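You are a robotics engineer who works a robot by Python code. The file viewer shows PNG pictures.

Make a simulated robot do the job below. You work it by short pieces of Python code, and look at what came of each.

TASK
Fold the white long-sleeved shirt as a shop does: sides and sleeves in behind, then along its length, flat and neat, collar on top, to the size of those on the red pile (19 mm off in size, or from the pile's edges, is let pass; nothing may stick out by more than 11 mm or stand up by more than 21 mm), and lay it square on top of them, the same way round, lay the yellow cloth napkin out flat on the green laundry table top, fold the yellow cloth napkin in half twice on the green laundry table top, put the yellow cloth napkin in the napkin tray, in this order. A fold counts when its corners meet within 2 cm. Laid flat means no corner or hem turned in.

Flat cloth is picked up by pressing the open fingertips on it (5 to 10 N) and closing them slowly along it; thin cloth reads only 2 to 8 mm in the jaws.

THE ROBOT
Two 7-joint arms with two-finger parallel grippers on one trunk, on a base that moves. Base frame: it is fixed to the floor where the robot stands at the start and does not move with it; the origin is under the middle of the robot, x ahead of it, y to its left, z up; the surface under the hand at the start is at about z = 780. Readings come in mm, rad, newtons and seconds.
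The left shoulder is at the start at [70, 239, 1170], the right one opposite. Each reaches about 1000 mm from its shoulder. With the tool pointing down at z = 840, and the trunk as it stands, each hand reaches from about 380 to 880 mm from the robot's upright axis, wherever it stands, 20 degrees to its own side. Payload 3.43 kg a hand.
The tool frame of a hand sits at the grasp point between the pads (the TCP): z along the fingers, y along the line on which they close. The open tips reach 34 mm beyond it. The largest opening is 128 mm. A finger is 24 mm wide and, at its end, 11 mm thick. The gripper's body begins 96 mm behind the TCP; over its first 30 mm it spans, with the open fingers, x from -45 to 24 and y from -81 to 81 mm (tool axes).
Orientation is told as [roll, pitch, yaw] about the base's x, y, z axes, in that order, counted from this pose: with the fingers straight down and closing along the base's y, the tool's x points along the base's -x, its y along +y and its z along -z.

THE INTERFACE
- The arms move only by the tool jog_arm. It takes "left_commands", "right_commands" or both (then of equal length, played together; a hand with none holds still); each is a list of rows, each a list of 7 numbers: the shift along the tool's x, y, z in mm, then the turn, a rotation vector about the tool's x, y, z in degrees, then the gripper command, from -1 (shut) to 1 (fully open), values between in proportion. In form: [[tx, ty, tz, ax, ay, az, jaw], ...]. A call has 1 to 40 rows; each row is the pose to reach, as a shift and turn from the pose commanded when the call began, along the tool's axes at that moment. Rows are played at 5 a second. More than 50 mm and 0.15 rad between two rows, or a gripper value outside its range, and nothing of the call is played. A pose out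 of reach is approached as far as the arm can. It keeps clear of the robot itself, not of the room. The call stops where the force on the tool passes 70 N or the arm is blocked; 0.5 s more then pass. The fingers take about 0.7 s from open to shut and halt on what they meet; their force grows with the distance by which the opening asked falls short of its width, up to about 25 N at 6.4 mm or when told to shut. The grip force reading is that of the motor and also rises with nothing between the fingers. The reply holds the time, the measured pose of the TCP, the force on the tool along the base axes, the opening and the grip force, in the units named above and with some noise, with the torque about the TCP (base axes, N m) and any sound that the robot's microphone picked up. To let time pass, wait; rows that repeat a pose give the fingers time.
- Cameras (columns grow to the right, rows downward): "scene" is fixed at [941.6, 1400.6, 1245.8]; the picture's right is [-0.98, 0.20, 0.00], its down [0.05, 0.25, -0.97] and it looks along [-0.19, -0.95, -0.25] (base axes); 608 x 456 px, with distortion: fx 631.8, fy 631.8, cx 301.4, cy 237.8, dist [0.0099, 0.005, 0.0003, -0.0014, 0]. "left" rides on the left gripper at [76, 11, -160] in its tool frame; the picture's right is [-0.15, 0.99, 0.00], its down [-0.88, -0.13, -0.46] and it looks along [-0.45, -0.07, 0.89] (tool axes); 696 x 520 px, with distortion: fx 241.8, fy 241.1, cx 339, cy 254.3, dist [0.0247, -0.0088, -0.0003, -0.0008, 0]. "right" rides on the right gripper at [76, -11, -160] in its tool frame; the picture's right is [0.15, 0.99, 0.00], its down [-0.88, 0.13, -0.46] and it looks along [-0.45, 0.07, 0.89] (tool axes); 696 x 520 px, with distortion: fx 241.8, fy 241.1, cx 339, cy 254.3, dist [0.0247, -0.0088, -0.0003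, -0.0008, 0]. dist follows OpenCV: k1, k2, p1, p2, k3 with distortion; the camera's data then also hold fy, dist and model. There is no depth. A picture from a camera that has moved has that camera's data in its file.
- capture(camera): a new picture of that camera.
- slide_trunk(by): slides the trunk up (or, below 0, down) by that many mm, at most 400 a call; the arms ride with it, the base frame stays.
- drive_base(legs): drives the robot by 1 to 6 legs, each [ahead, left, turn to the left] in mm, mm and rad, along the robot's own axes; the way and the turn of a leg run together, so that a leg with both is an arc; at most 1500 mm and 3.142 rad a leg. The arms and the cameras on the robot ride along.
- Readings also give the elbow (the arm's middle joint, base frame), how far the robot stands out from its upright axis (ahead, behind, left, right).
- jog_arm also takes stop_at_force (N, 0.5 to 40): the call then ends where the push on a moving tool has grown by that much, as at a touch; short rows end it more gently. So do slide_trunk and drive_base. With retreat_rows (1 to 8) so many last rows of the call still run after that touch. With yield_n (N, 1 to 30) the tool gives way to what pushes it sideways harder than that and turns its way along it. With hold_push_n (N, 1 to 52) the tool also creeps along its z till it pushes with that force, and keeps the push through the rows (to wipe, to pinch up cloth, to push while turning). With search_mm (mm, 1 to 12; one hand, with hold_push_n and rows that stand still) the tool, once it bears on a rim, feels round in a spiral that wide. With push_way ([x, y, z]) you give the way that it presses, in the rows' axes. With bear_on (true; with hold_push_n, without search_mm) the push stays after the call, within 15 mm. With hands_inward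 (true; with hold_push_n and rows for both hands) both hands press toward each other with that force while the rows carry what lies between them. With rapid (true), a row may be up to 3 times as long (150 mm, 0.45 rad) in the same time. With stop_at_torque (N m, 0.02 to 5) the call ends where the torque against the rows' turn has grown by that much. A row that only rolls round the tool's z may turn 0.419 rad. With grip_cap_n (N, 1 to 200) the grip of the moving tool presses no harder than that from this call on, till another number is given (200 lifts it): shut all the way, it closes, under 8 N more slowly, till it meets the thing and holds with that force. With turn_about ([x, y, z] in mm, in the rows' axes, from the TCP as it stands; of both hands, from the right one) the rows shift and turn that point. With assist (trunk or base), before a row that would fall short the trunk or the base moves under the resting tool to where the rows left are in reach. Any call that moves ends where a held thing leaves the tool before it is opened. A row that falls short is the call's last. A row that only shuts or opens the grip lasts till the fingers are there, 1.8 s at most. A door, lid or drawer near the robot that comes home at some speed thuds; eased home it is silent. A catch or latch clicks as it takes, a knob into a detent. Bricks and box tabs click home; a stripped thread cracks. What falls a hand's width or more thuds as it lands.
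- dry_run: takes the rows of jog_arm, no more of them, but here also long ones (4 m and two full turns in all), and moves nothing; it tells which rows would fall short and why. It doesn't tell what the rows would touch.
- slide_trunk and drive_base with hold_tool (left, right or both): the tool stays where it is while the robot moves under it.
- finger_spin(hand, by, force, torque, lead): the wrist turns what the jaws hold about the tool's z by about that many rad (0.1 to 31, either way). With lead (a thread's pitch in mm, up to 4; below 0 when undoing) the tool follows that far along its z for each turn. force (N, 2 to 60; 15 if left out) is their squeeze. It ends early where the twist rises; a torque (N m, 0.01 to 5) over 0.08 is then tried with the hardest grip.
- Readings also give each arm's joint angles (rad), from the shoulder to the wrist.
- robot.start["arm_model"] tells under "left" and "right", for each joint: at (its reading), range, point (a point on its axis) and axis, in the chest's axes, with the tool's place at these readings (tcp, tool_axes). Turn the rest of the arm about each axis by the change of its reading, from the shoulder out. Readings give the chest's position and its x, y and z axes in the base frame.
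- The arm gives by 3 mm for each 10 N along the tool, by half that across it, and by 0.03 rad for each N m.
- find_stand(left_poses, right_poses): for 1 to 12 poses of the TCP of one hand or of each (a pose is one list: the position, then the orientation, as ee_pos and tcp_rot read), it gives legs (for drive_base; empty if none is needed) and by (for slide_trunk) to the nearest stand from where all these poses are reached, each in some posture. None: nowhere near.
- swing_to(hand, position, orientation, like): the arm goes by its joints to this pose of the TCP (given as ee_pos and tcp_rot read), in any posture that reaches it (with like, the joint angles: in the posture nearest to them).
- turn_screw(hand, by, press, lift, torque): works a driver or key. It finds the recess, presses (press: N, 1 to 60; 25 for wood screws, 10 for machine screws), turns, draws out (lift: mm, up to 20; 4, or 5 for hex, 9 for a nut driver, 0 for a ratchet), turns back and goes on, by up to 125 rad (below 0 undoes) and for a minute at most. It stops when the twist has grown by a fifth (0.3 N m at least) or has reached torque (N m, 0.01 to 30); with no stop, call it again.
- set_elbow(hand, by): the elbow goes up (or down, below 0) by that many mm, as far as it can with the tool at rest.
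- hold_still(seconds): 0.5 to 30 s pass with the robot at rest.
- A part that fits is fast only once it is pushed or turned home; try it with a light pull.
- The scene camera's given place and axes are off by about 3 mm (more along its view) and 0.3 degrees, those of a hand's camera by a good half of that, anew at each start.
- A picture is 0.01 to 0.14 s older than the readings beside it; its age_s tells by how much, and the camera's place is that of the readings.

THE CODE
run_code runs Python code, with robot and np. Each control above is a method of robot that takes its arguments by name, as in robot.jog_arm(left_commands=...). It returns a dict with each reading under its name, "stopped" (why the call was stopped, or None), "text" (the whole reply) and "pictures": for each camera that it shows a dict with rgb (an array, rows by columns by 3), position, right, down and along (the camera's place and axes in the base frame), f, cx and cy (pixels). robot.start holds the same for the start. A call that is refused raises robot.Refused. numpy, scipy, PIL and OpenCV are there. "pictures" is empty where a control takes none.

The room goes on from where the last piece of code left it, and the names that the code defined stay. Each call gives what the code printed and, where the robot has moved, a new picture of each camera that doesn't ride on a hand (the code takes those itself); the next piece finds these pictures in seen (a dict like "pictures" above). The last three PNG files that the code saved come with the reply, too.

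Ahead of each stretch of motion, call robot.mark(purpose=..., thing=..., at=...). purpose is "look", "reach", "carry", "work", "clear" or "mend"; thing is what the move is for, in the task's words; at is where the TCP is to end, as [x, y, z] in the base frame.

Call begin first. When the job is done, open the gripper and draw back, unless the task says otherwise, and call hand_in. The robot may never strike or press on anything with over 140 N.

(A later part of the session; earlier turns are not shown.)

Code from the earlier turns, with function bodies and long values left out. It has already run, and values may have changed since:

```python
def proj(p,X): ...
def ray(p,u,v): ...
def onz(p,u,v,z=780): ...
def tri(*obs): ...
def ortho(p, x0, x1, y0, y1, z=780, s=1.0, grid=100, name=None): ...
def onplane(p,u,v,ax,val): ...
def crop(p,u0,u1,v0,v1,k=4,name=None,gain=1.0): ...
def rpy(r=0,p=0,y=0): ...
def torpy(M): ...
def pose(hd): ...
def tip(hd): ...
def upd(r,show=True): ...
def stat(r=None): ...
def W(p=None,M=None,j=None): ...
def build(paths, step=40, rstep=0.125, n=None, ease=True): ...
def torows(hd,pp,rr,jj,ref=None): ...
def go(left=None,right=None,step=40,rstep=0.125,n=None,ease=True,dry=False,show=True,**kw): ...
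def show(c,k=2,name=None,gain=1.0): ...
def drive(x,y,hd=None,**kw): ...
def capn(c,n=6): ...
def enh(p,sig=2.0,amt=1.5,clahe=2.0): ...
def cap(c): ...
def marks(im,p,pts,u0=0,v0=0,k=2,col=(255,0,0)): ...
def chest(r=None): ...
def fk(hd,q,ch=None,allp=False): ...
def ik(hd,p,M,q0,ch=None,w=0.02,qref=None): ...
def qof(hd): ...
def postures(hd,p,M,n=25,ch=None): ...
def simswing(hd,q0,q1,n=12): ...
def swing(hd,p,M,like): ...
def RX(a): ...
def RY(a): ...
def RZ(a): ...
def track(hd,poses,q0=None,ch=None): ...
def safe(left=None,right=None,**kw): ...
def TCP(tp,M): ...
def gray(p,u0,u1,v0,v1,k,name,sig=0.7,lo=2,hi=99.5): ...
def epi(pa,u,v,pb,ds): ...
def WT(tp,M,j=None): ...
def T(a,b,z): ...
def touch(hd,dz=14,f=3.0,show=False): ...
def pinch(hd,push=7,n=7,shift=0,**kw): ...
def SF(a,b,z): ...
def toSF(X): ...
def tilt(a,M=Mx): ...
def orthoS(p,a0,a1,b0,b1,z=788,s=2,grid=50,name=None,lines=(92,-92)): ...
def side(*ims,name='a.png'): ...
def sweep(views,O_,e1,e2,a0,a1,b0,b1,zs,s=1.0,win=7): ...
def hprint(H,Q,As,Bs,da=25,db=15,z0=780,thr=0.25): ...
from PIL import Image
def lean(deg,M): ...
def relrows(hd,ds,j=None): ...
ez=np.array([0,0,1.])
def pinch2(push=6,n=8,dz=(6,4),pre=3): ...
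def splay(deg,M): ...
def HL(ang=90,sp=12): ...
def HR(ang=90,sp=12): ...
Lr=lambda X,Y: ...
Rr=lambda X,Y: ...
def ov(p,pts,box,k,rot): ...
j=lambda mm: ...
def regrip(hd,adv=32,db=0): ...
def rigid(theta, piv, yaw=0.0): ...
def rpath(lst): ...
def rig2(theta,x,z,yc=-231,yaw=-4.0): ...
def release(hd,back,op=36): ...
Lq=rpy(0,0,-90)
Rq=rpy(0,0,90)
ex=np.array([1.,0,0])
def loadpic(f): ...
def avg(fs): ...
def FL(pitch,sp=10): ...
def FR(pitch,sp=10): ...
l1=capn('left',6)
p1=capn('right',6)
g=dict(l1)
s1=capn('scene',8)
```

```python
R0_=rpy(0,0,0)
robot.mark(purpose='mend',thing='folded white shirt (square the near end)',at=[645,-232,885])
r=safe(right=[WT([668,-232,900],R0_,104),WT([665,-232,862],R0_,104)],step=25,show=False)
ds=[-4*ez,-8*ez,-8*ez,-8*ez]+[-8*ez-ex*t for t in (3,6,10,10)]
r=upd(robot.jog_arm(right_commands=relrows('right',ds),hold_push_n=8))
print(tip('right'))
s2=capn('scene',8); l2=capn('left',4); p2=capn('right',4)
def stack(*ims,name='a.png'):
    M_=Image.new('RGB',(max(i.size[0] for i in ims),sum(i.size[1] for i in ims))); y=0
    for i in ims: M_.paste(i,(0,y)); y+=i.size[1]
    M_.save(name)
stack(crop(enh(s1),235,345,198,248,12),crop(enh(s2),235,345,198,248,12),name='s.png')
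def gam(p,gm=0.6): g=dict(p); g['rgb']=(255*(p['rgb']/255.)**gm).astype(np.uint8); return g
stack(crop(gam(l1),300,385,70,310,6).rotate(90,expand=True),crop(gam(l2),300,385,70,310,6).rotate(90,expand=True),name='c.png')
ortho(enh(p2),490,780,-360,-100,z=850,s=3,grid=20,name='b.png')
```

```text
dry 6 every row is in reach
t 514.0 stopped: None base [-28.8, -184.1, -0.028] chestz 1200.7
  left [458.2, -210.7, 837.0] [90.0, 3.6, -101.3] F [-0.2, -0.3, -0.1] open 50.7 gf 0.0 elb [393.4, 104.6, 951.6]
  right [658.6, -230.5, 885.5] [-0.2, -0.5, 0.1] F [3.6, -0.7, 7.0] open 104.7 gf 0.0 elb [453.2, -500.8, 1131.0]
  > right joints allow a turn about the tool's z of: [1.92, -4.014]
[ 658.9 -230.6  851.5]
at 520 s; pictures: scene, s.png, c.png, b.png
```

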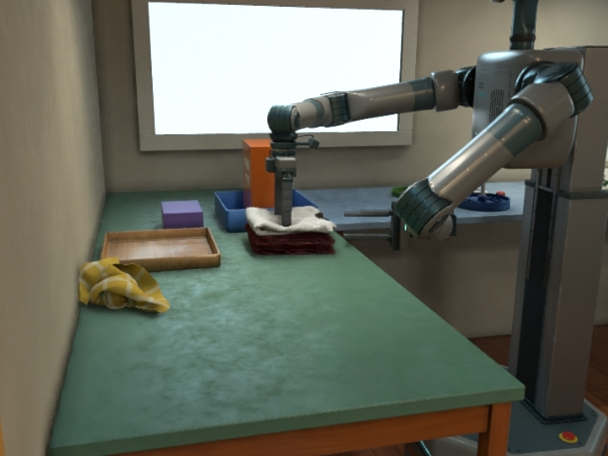

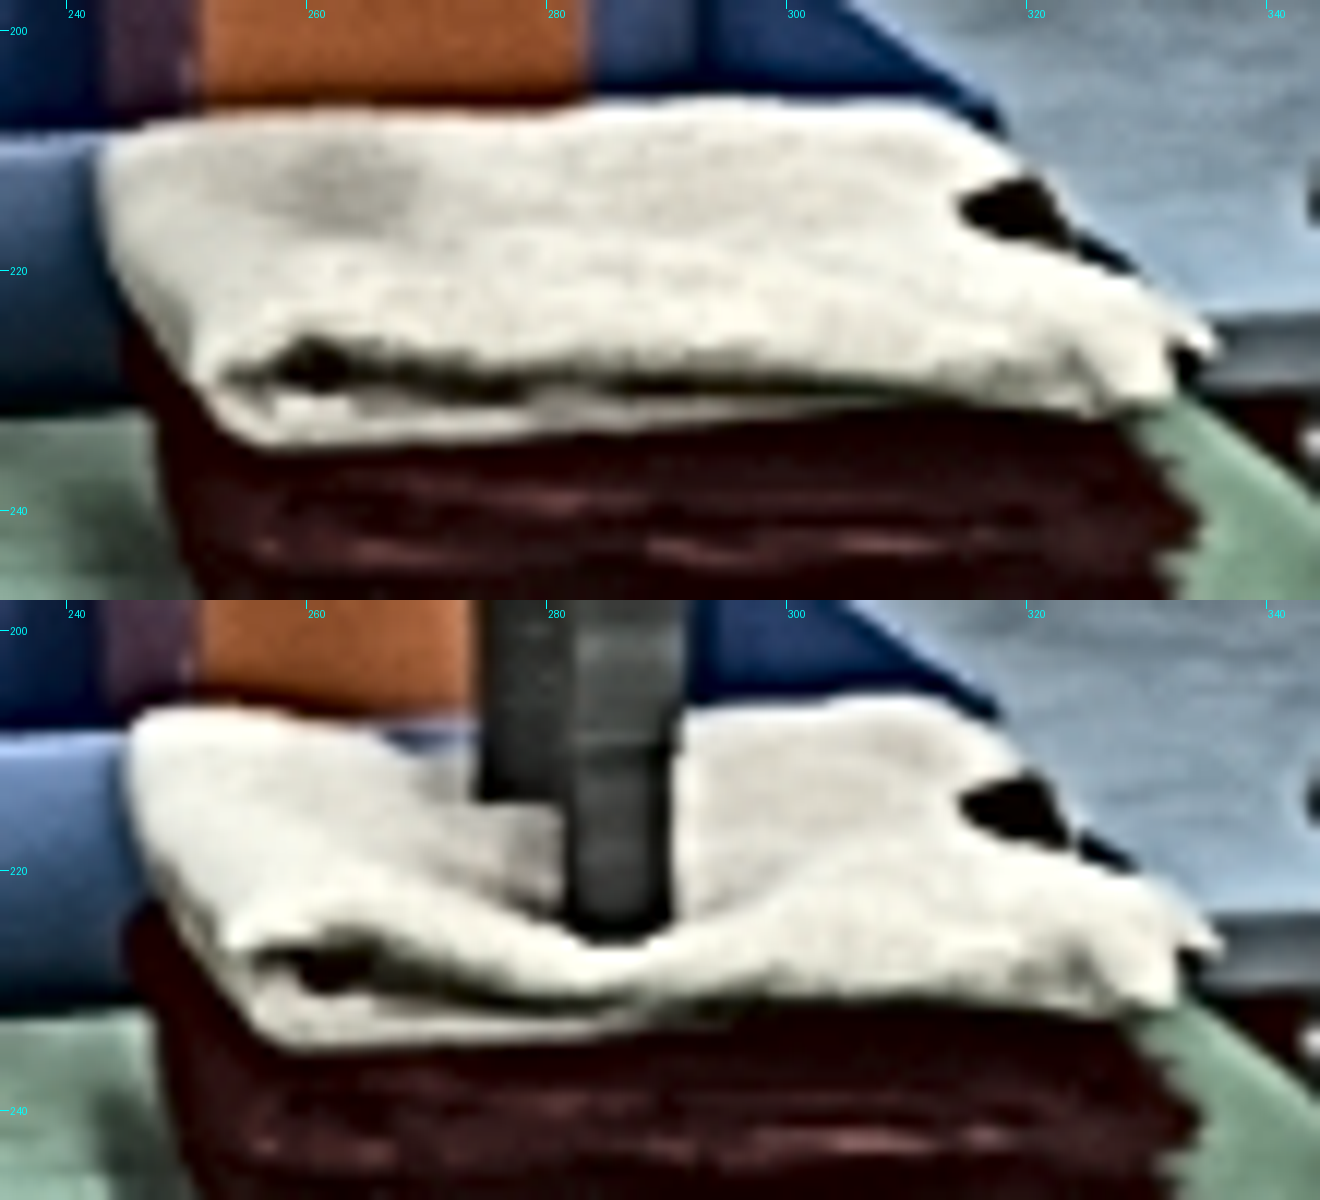

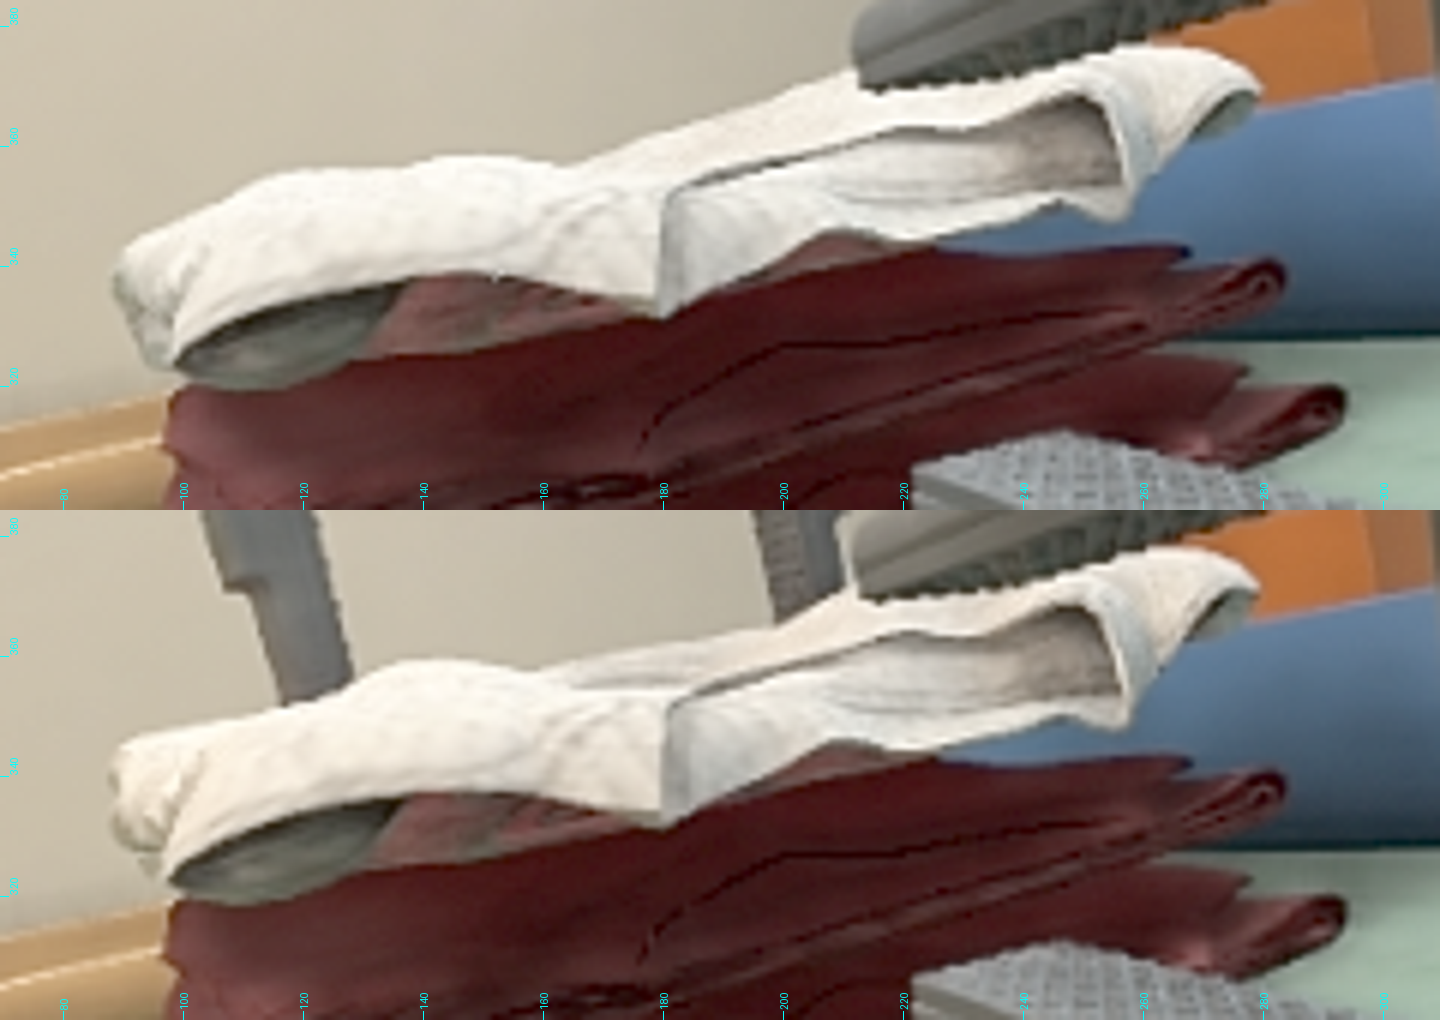

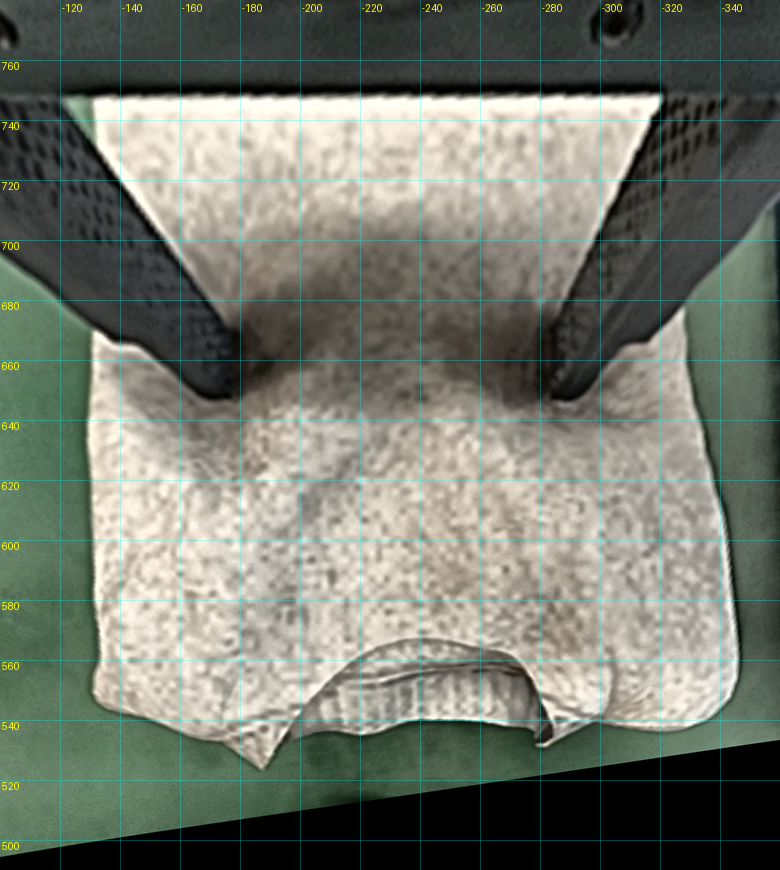

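```python
ds=[0*ez]+[-ex*t for t in (4,8,12,16,16)]
r=upd(robot.jog_arm(right_commands=relrows('right',ds),hold_push_n=8))
print(tip('right'))
s3=capn('scene',8); l3=capn('left',4); p3=capn('right',4)
stack(crop(enh(s2),235,345,198,248,12),crop(enh(s3),235,345,198,248,12),name='s.png')
stack(crop(gam(l2),300,385,70,310,6).rotate(90,expand=True),crop(gam(l3),300,385,70,310,6).rotate(90,expand=True),name='c.png')
ortho(enh(p3),490,780,-360,-100,z=850,s=3,grid=20,name='b.png')
```

```text
t 521.9 stopped: None base [-28.9, -184.1, -0.028] chestz 1200.7
  left [458.2, -210.6, 837.1] [90.0, 3.6, -101.3] F [-0.1, -0.1, -0.1] open 50.7 gf 0.1 elb [393.4, 104.6, 951.6]
  right [643.5, -230.9, 885.4] [-0.2, -0.6, 0.2] F [5.0, 0.2, 6.5] open 104.7 gf 0.0 elb [452.0, -516.1, 1128.7]
  > right joints allow a turn about the tool's z of: [1.92, -4.014]
[ 643.8 -231.   851.4]
at 527 s; pictures: scene, s.png, c.png, b.png
```

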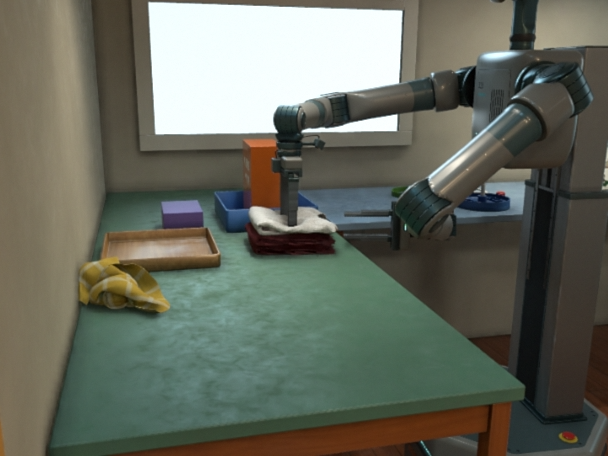

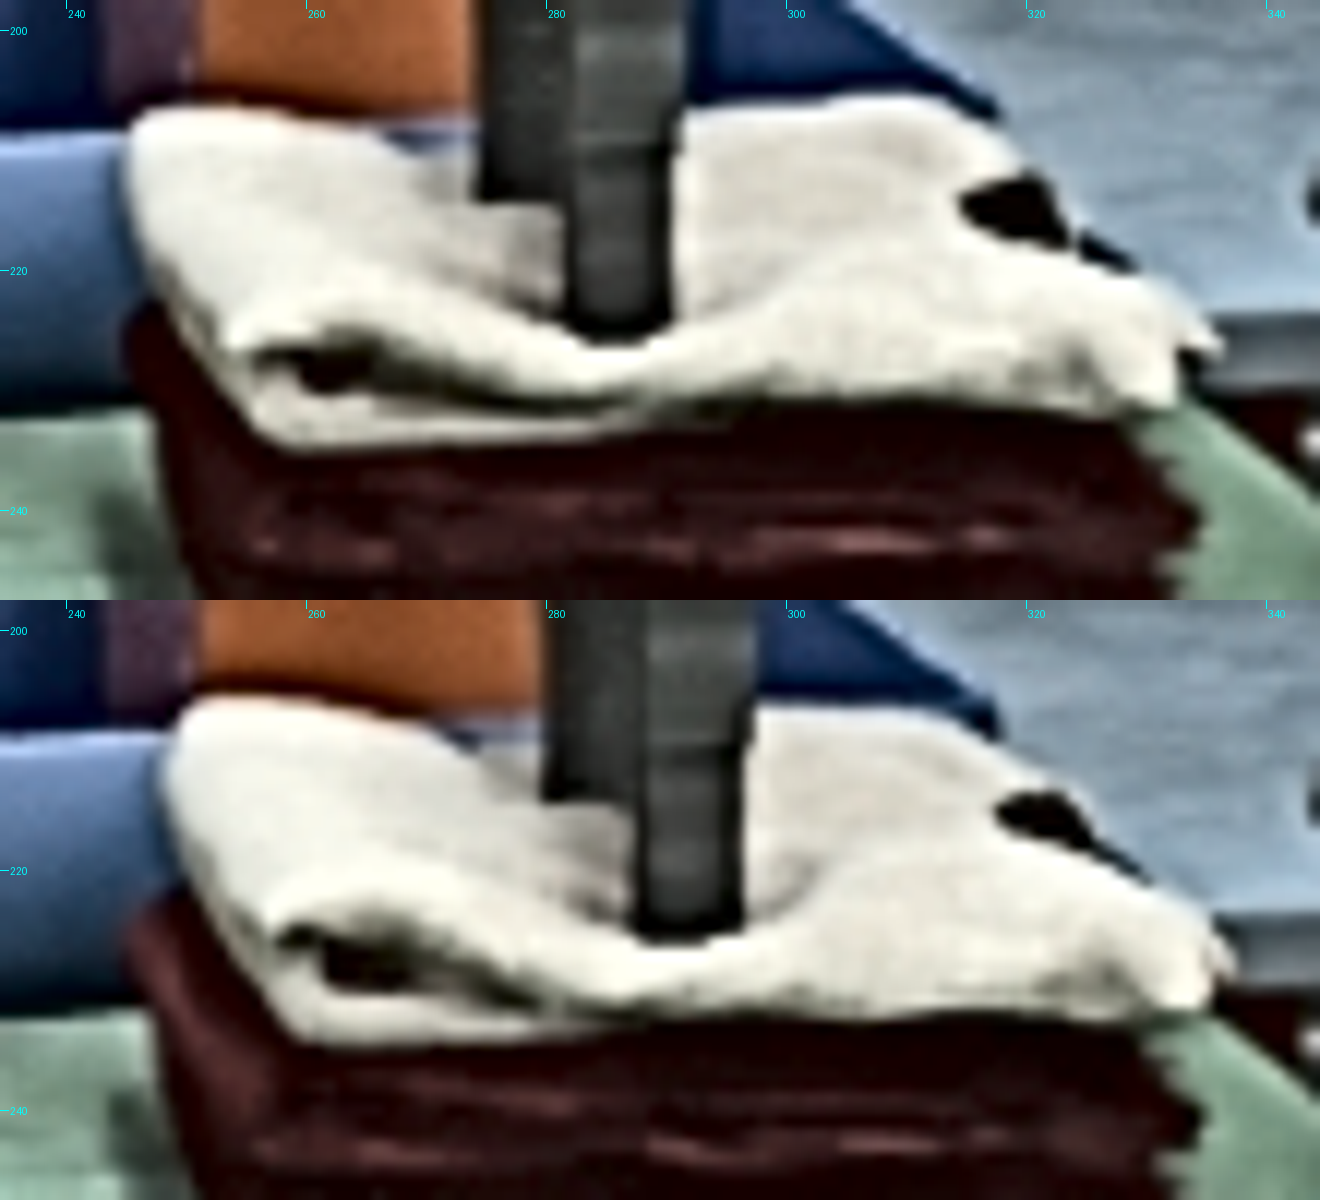

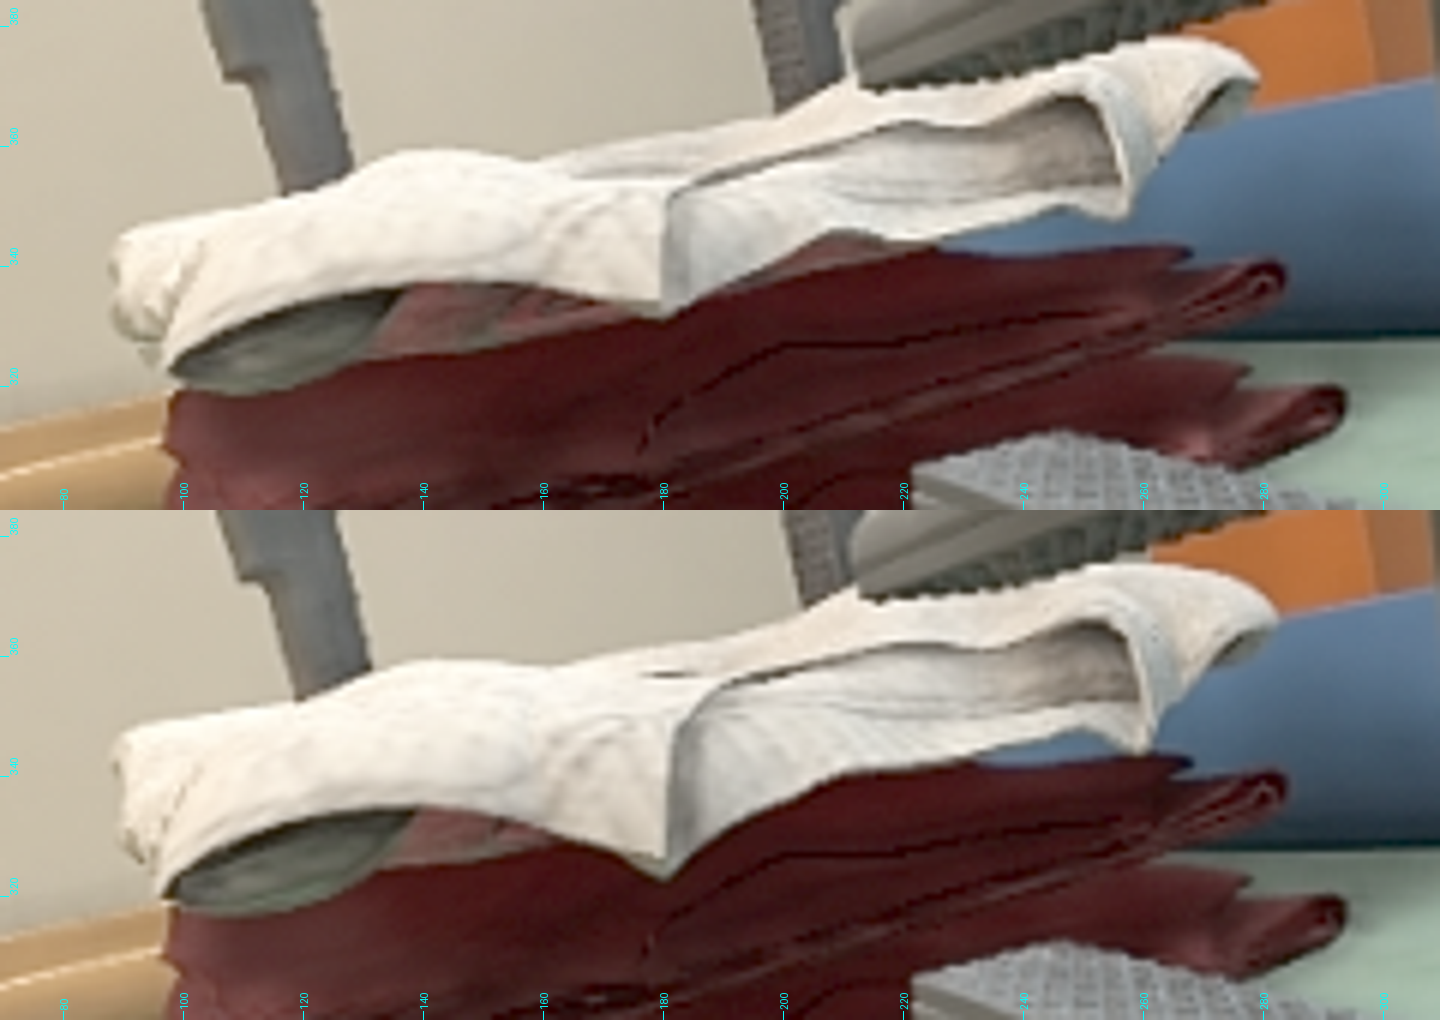

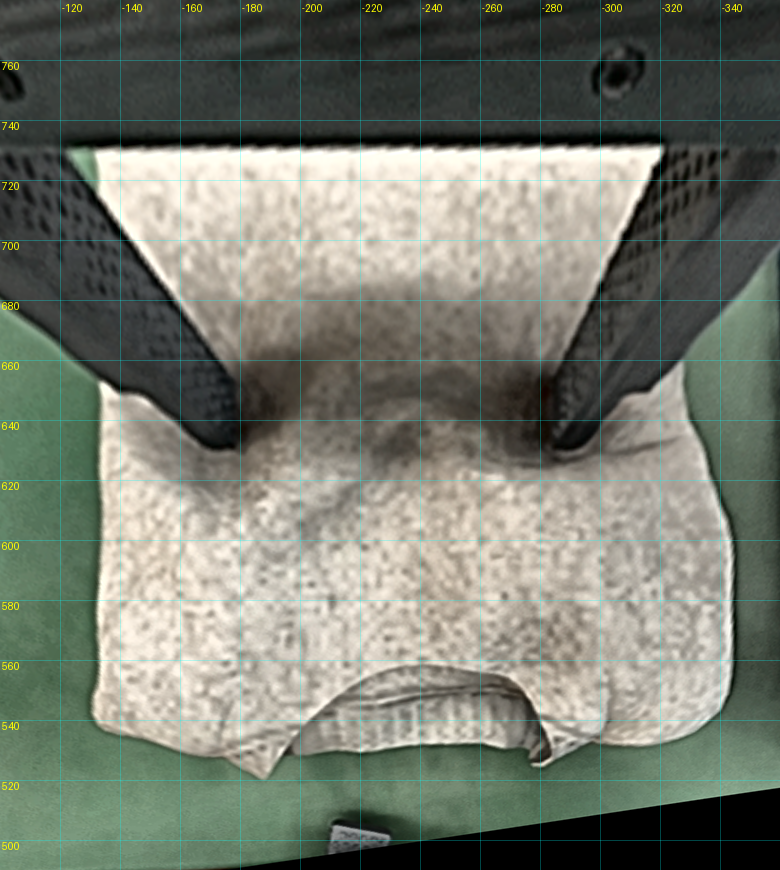

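```python
ds=[0*ez]+[ex*t for t in (5,10,15,20,25,30,35,40,44,44)]
r=upd(robot.jog_arm(right_commands=relrows('right',ds),hold_push_n=6))
print(tip('right'))
s4=capn('scene',8); l4=capn('left',4); p4=capn('right',4)
stack(crop(enh(s1),230,345,198,248,11),crop(enh(s4),230,345,198,248,11),name='s.png')
crop(gam(l4),300,385,70,310,6).rotate(90,expand=True).save('c.png')
ortho(enh(p4),490,790,-360,-100,z=845,s=3,grid=20,name='b.png')
```

```text
t 529.1 stopped: None base [-28.8, -184.1, -0.028] chestz 1201.5
  left [457.8, -210.6, 837.3] [90.0, 3.6, -101.3] F [0.2, -0.4, 0.6] open 50.7 gf 0.1 elb [393.4, 104.6, 951.6]
  right [684.6, -229.3, 884.9] [-0.3, 0.3, -0.2] F [-5.2, -0.4, 6.0] open 104.7 gf 0.1 elb [457.1, -482.1, 1131.9]
  > right joints allow a turn about the tool's z of: [2.094, -3.84]
[ 684.4 -229.5  850.9]
at 532 s; pictures: scene, s.png, c.png, b.png
```

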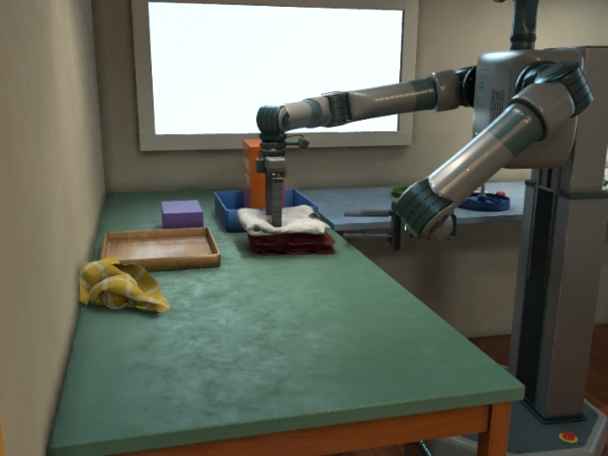

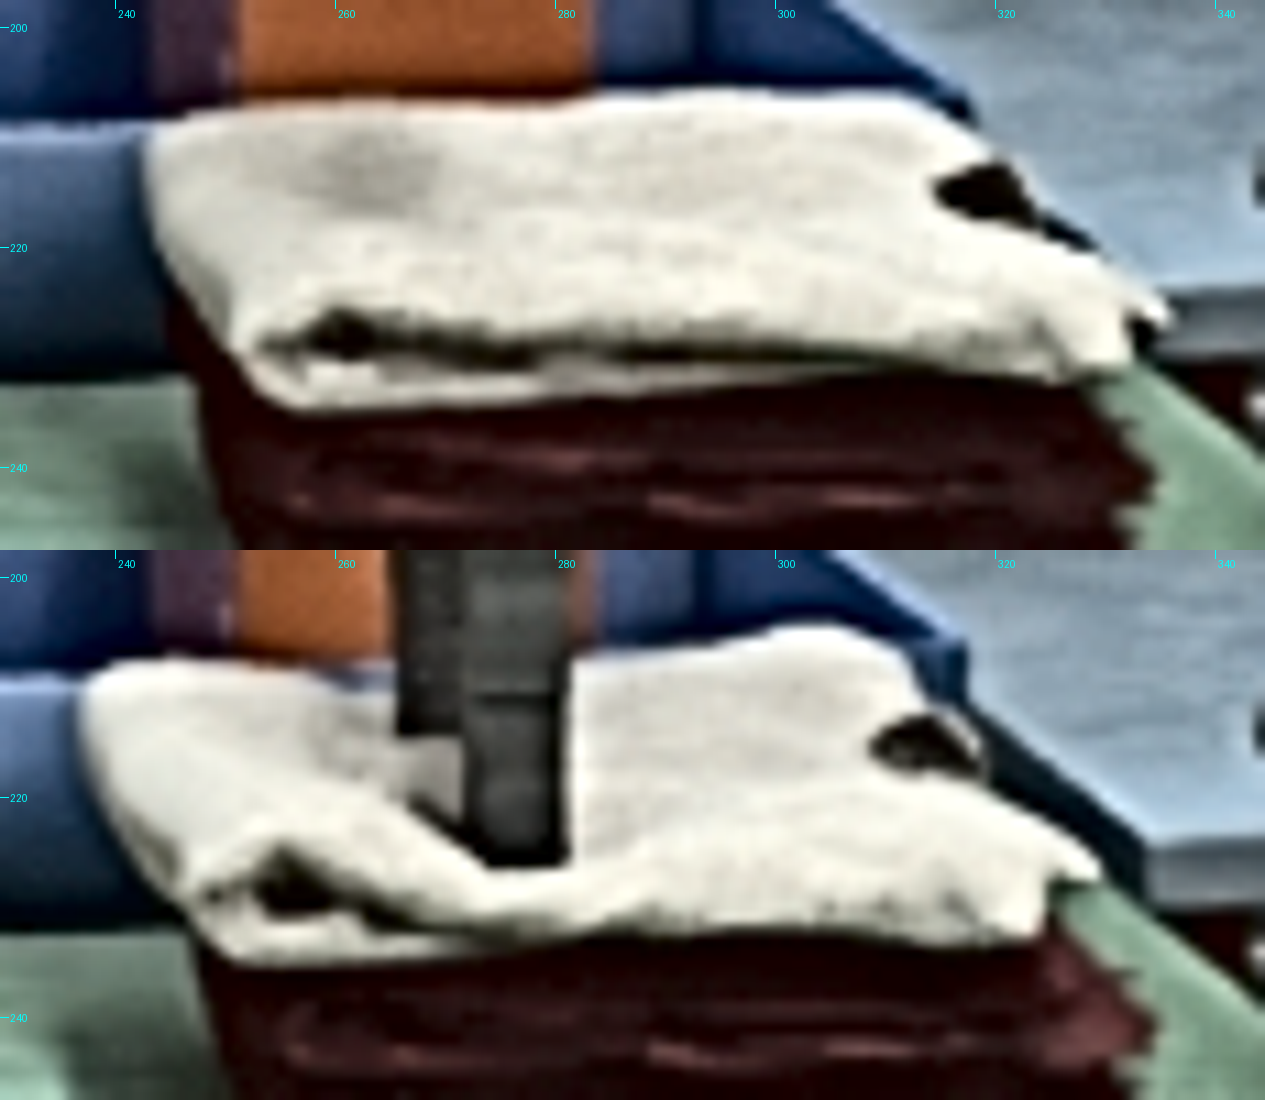

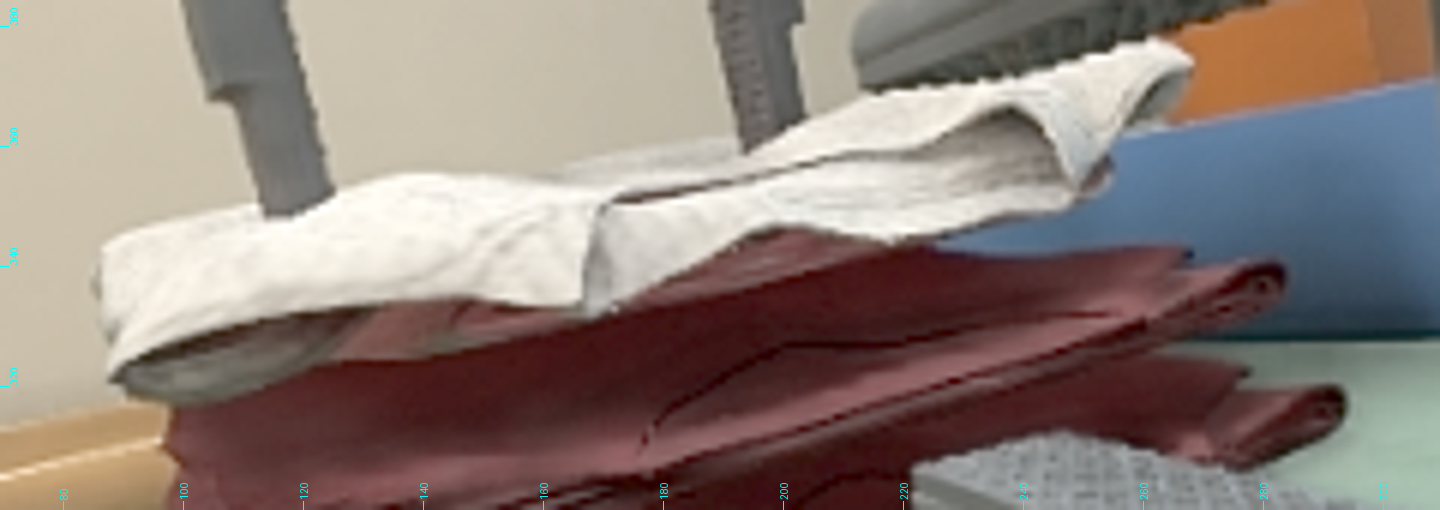

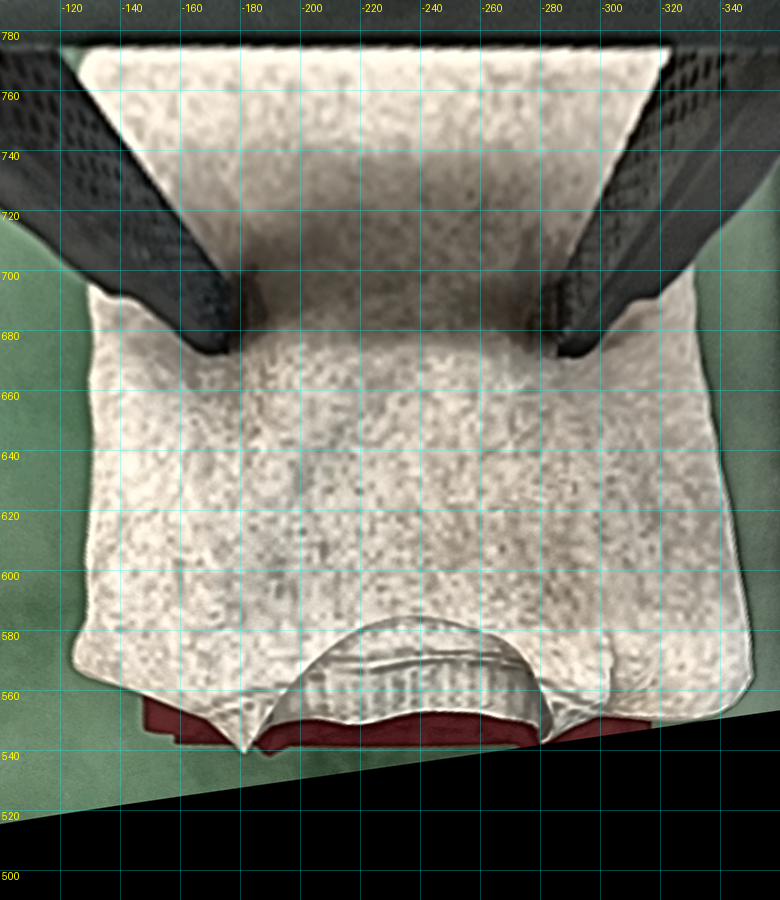

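```python
ds=[0*ez]+[-ex*t for t in np.linspace(0,52,11)[1:]]+[-52*ex]
r=upd(robot.jog_arm(right_commands=relrows('right',ds),hold_push_n=6))
print(tip('right'))
s5=capn('scene',8); l5=capn('left',4); p5=capn('right',4)
stack(crop(enh(s1),230,350,198,248,11),crop(enh(s5),230,350,198,248,11),name='s.png')
crop(gam(l5),300,385,70,310,6).rotate(90,expand=True).save('c.png')
ortho(enh(p5),480,780,-360,-100,z=845,s=3,grid=20,name='b.png')
```

```text
t 534.8 stopped: None base [-28.9, -184.1, -0.028] chestz 1201.9
  left [458.1, -210.8, 837.1] [89.9, 3.7, -101.4] F [-0.4, -0.1, -0.5] open 50.7 gf 0.1 elb [393.4, 104.6, 951.6]
  right [634.7, -229.4, 885.1] [-0.3, -0.6, 0.1] F [4.6, -0.2, 5.6] open 104.7 gf 0.1 elb [451.6, -519.1, 1121.7]
  > right joints allow a turn about the tool's z of: [1.92, -4.014]
[ 635.1 -229.6  851.1]
at 535 s; pictures: scene, s.png, c.png, b.png
```

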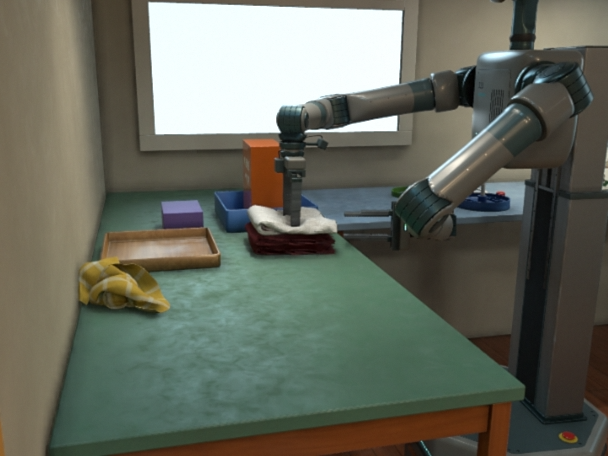

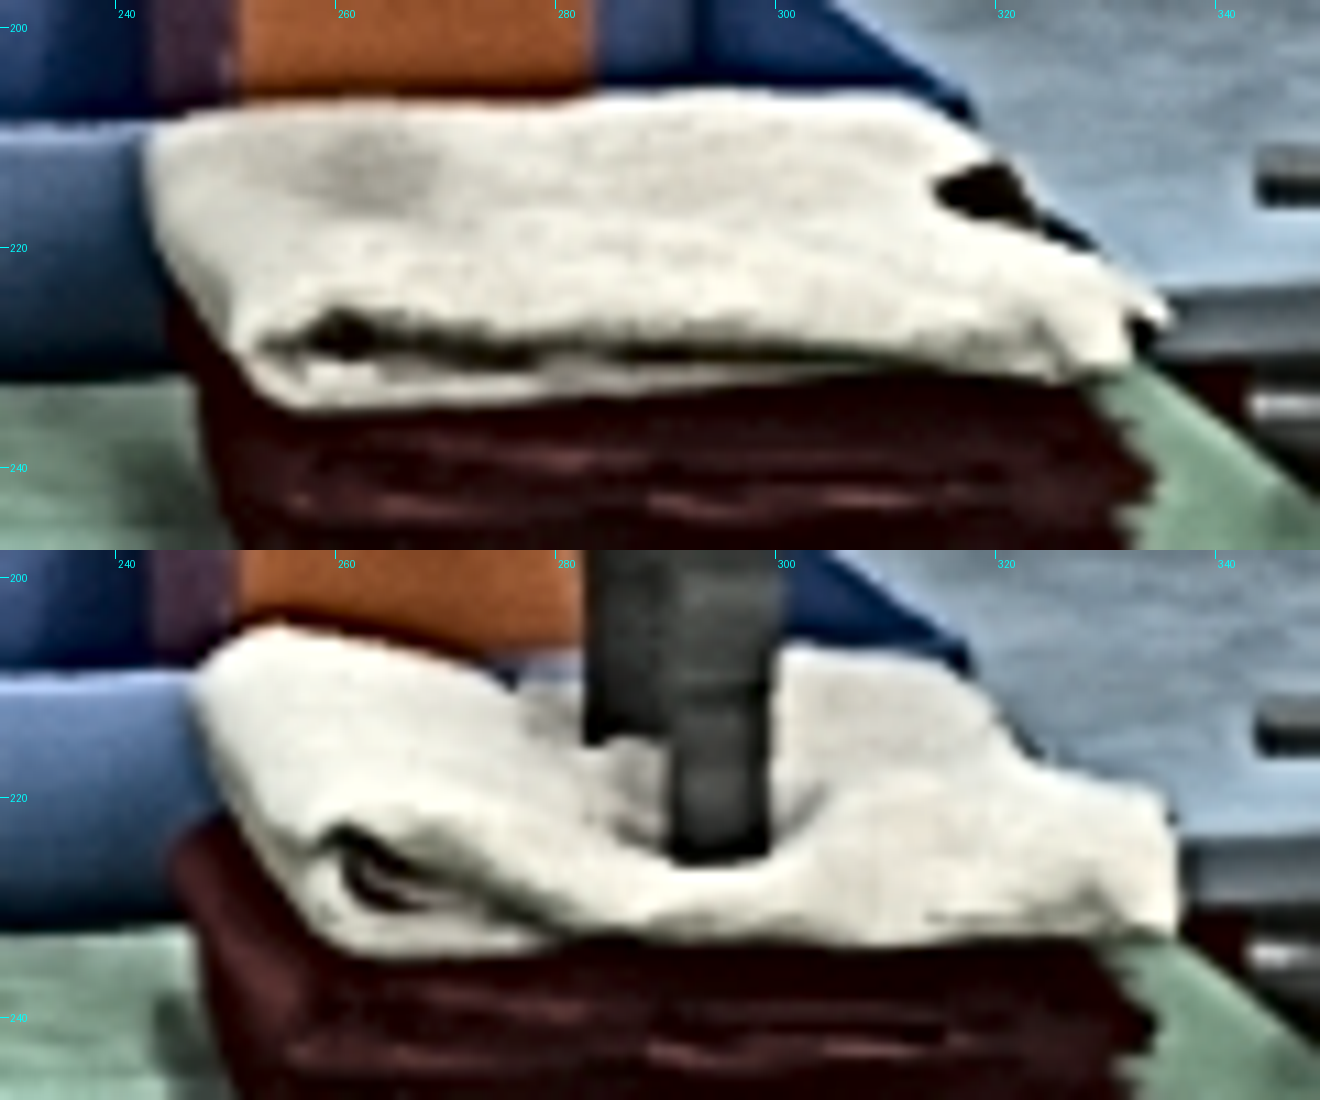

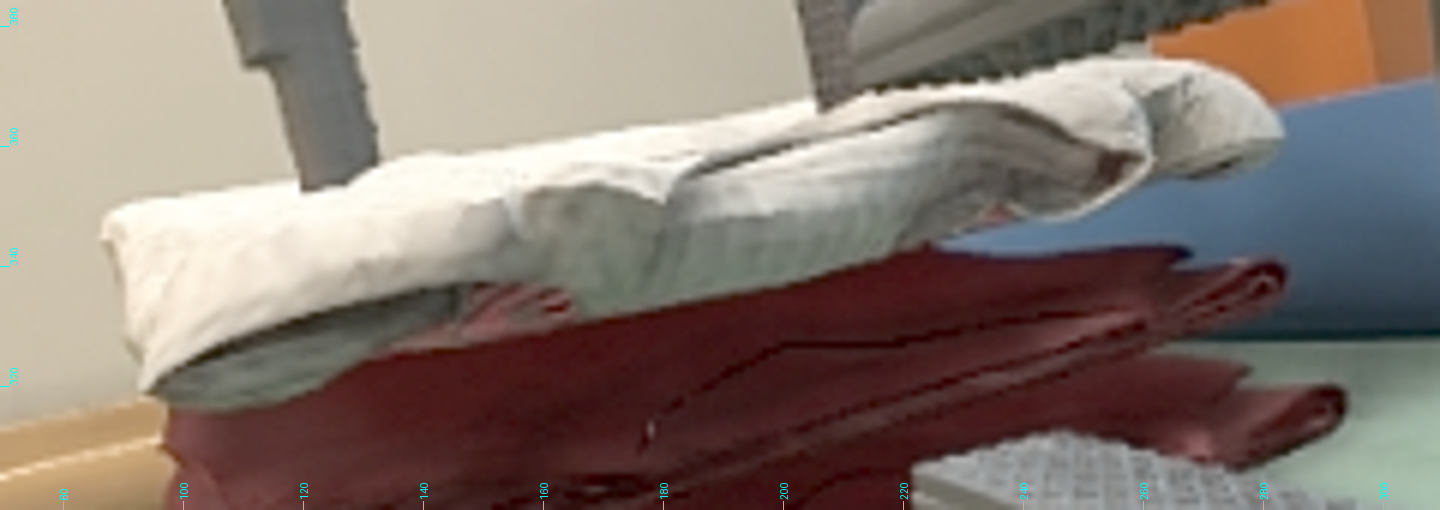

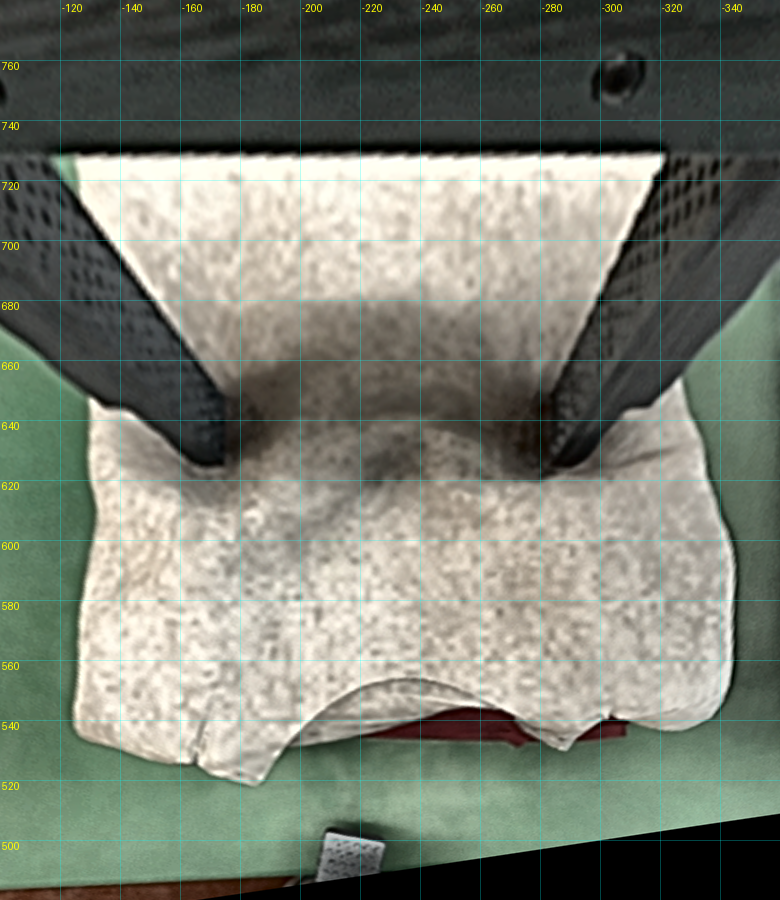

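```python
r=go(right=[WT([640,-230,890],R0_,104),WT([660,-232,960],R0_,110)],step=30)
s6=capn('scene',8); l6=capn('left',6); p6=capn('right',6)
stack(crop(enh(s1),230,350,198,248,11),crop(enh(s6),230,350,198,248,11),name='s.png')
crop(gam(l6),300,385,70,310,7).rotate(90,expand=True).save('c.png')
side(ortho(enh(p6),480,780,-360,-100,z=850,s=3,grid=20),crop(enh(p6),260,470,60,200,5),name='b.png')
```

```text
t 536.4 stopped: None base [-28.9, -184.1, -0.028] chestz 1201.5
  left [458.2, -210.8, 837.1] [90.0, 3.6, -101.3] F [-0.1, 0.1, 0.2] open 50.7 gf 0.1 elb [394.9, 105.1, 951.1]
  right [657.8, -235.2, 990.2] [0.4, 0.7, 0.1] F [0.0, -0.1, -0.4] open 109.9 gf 0.0 elb [461.3, -508.9, 1185.9]
  > right joints allow a turn about the tool's z of: [1.92, -4.014]
at 536 s; pictures: scene, s.png, c.png, b.png
```

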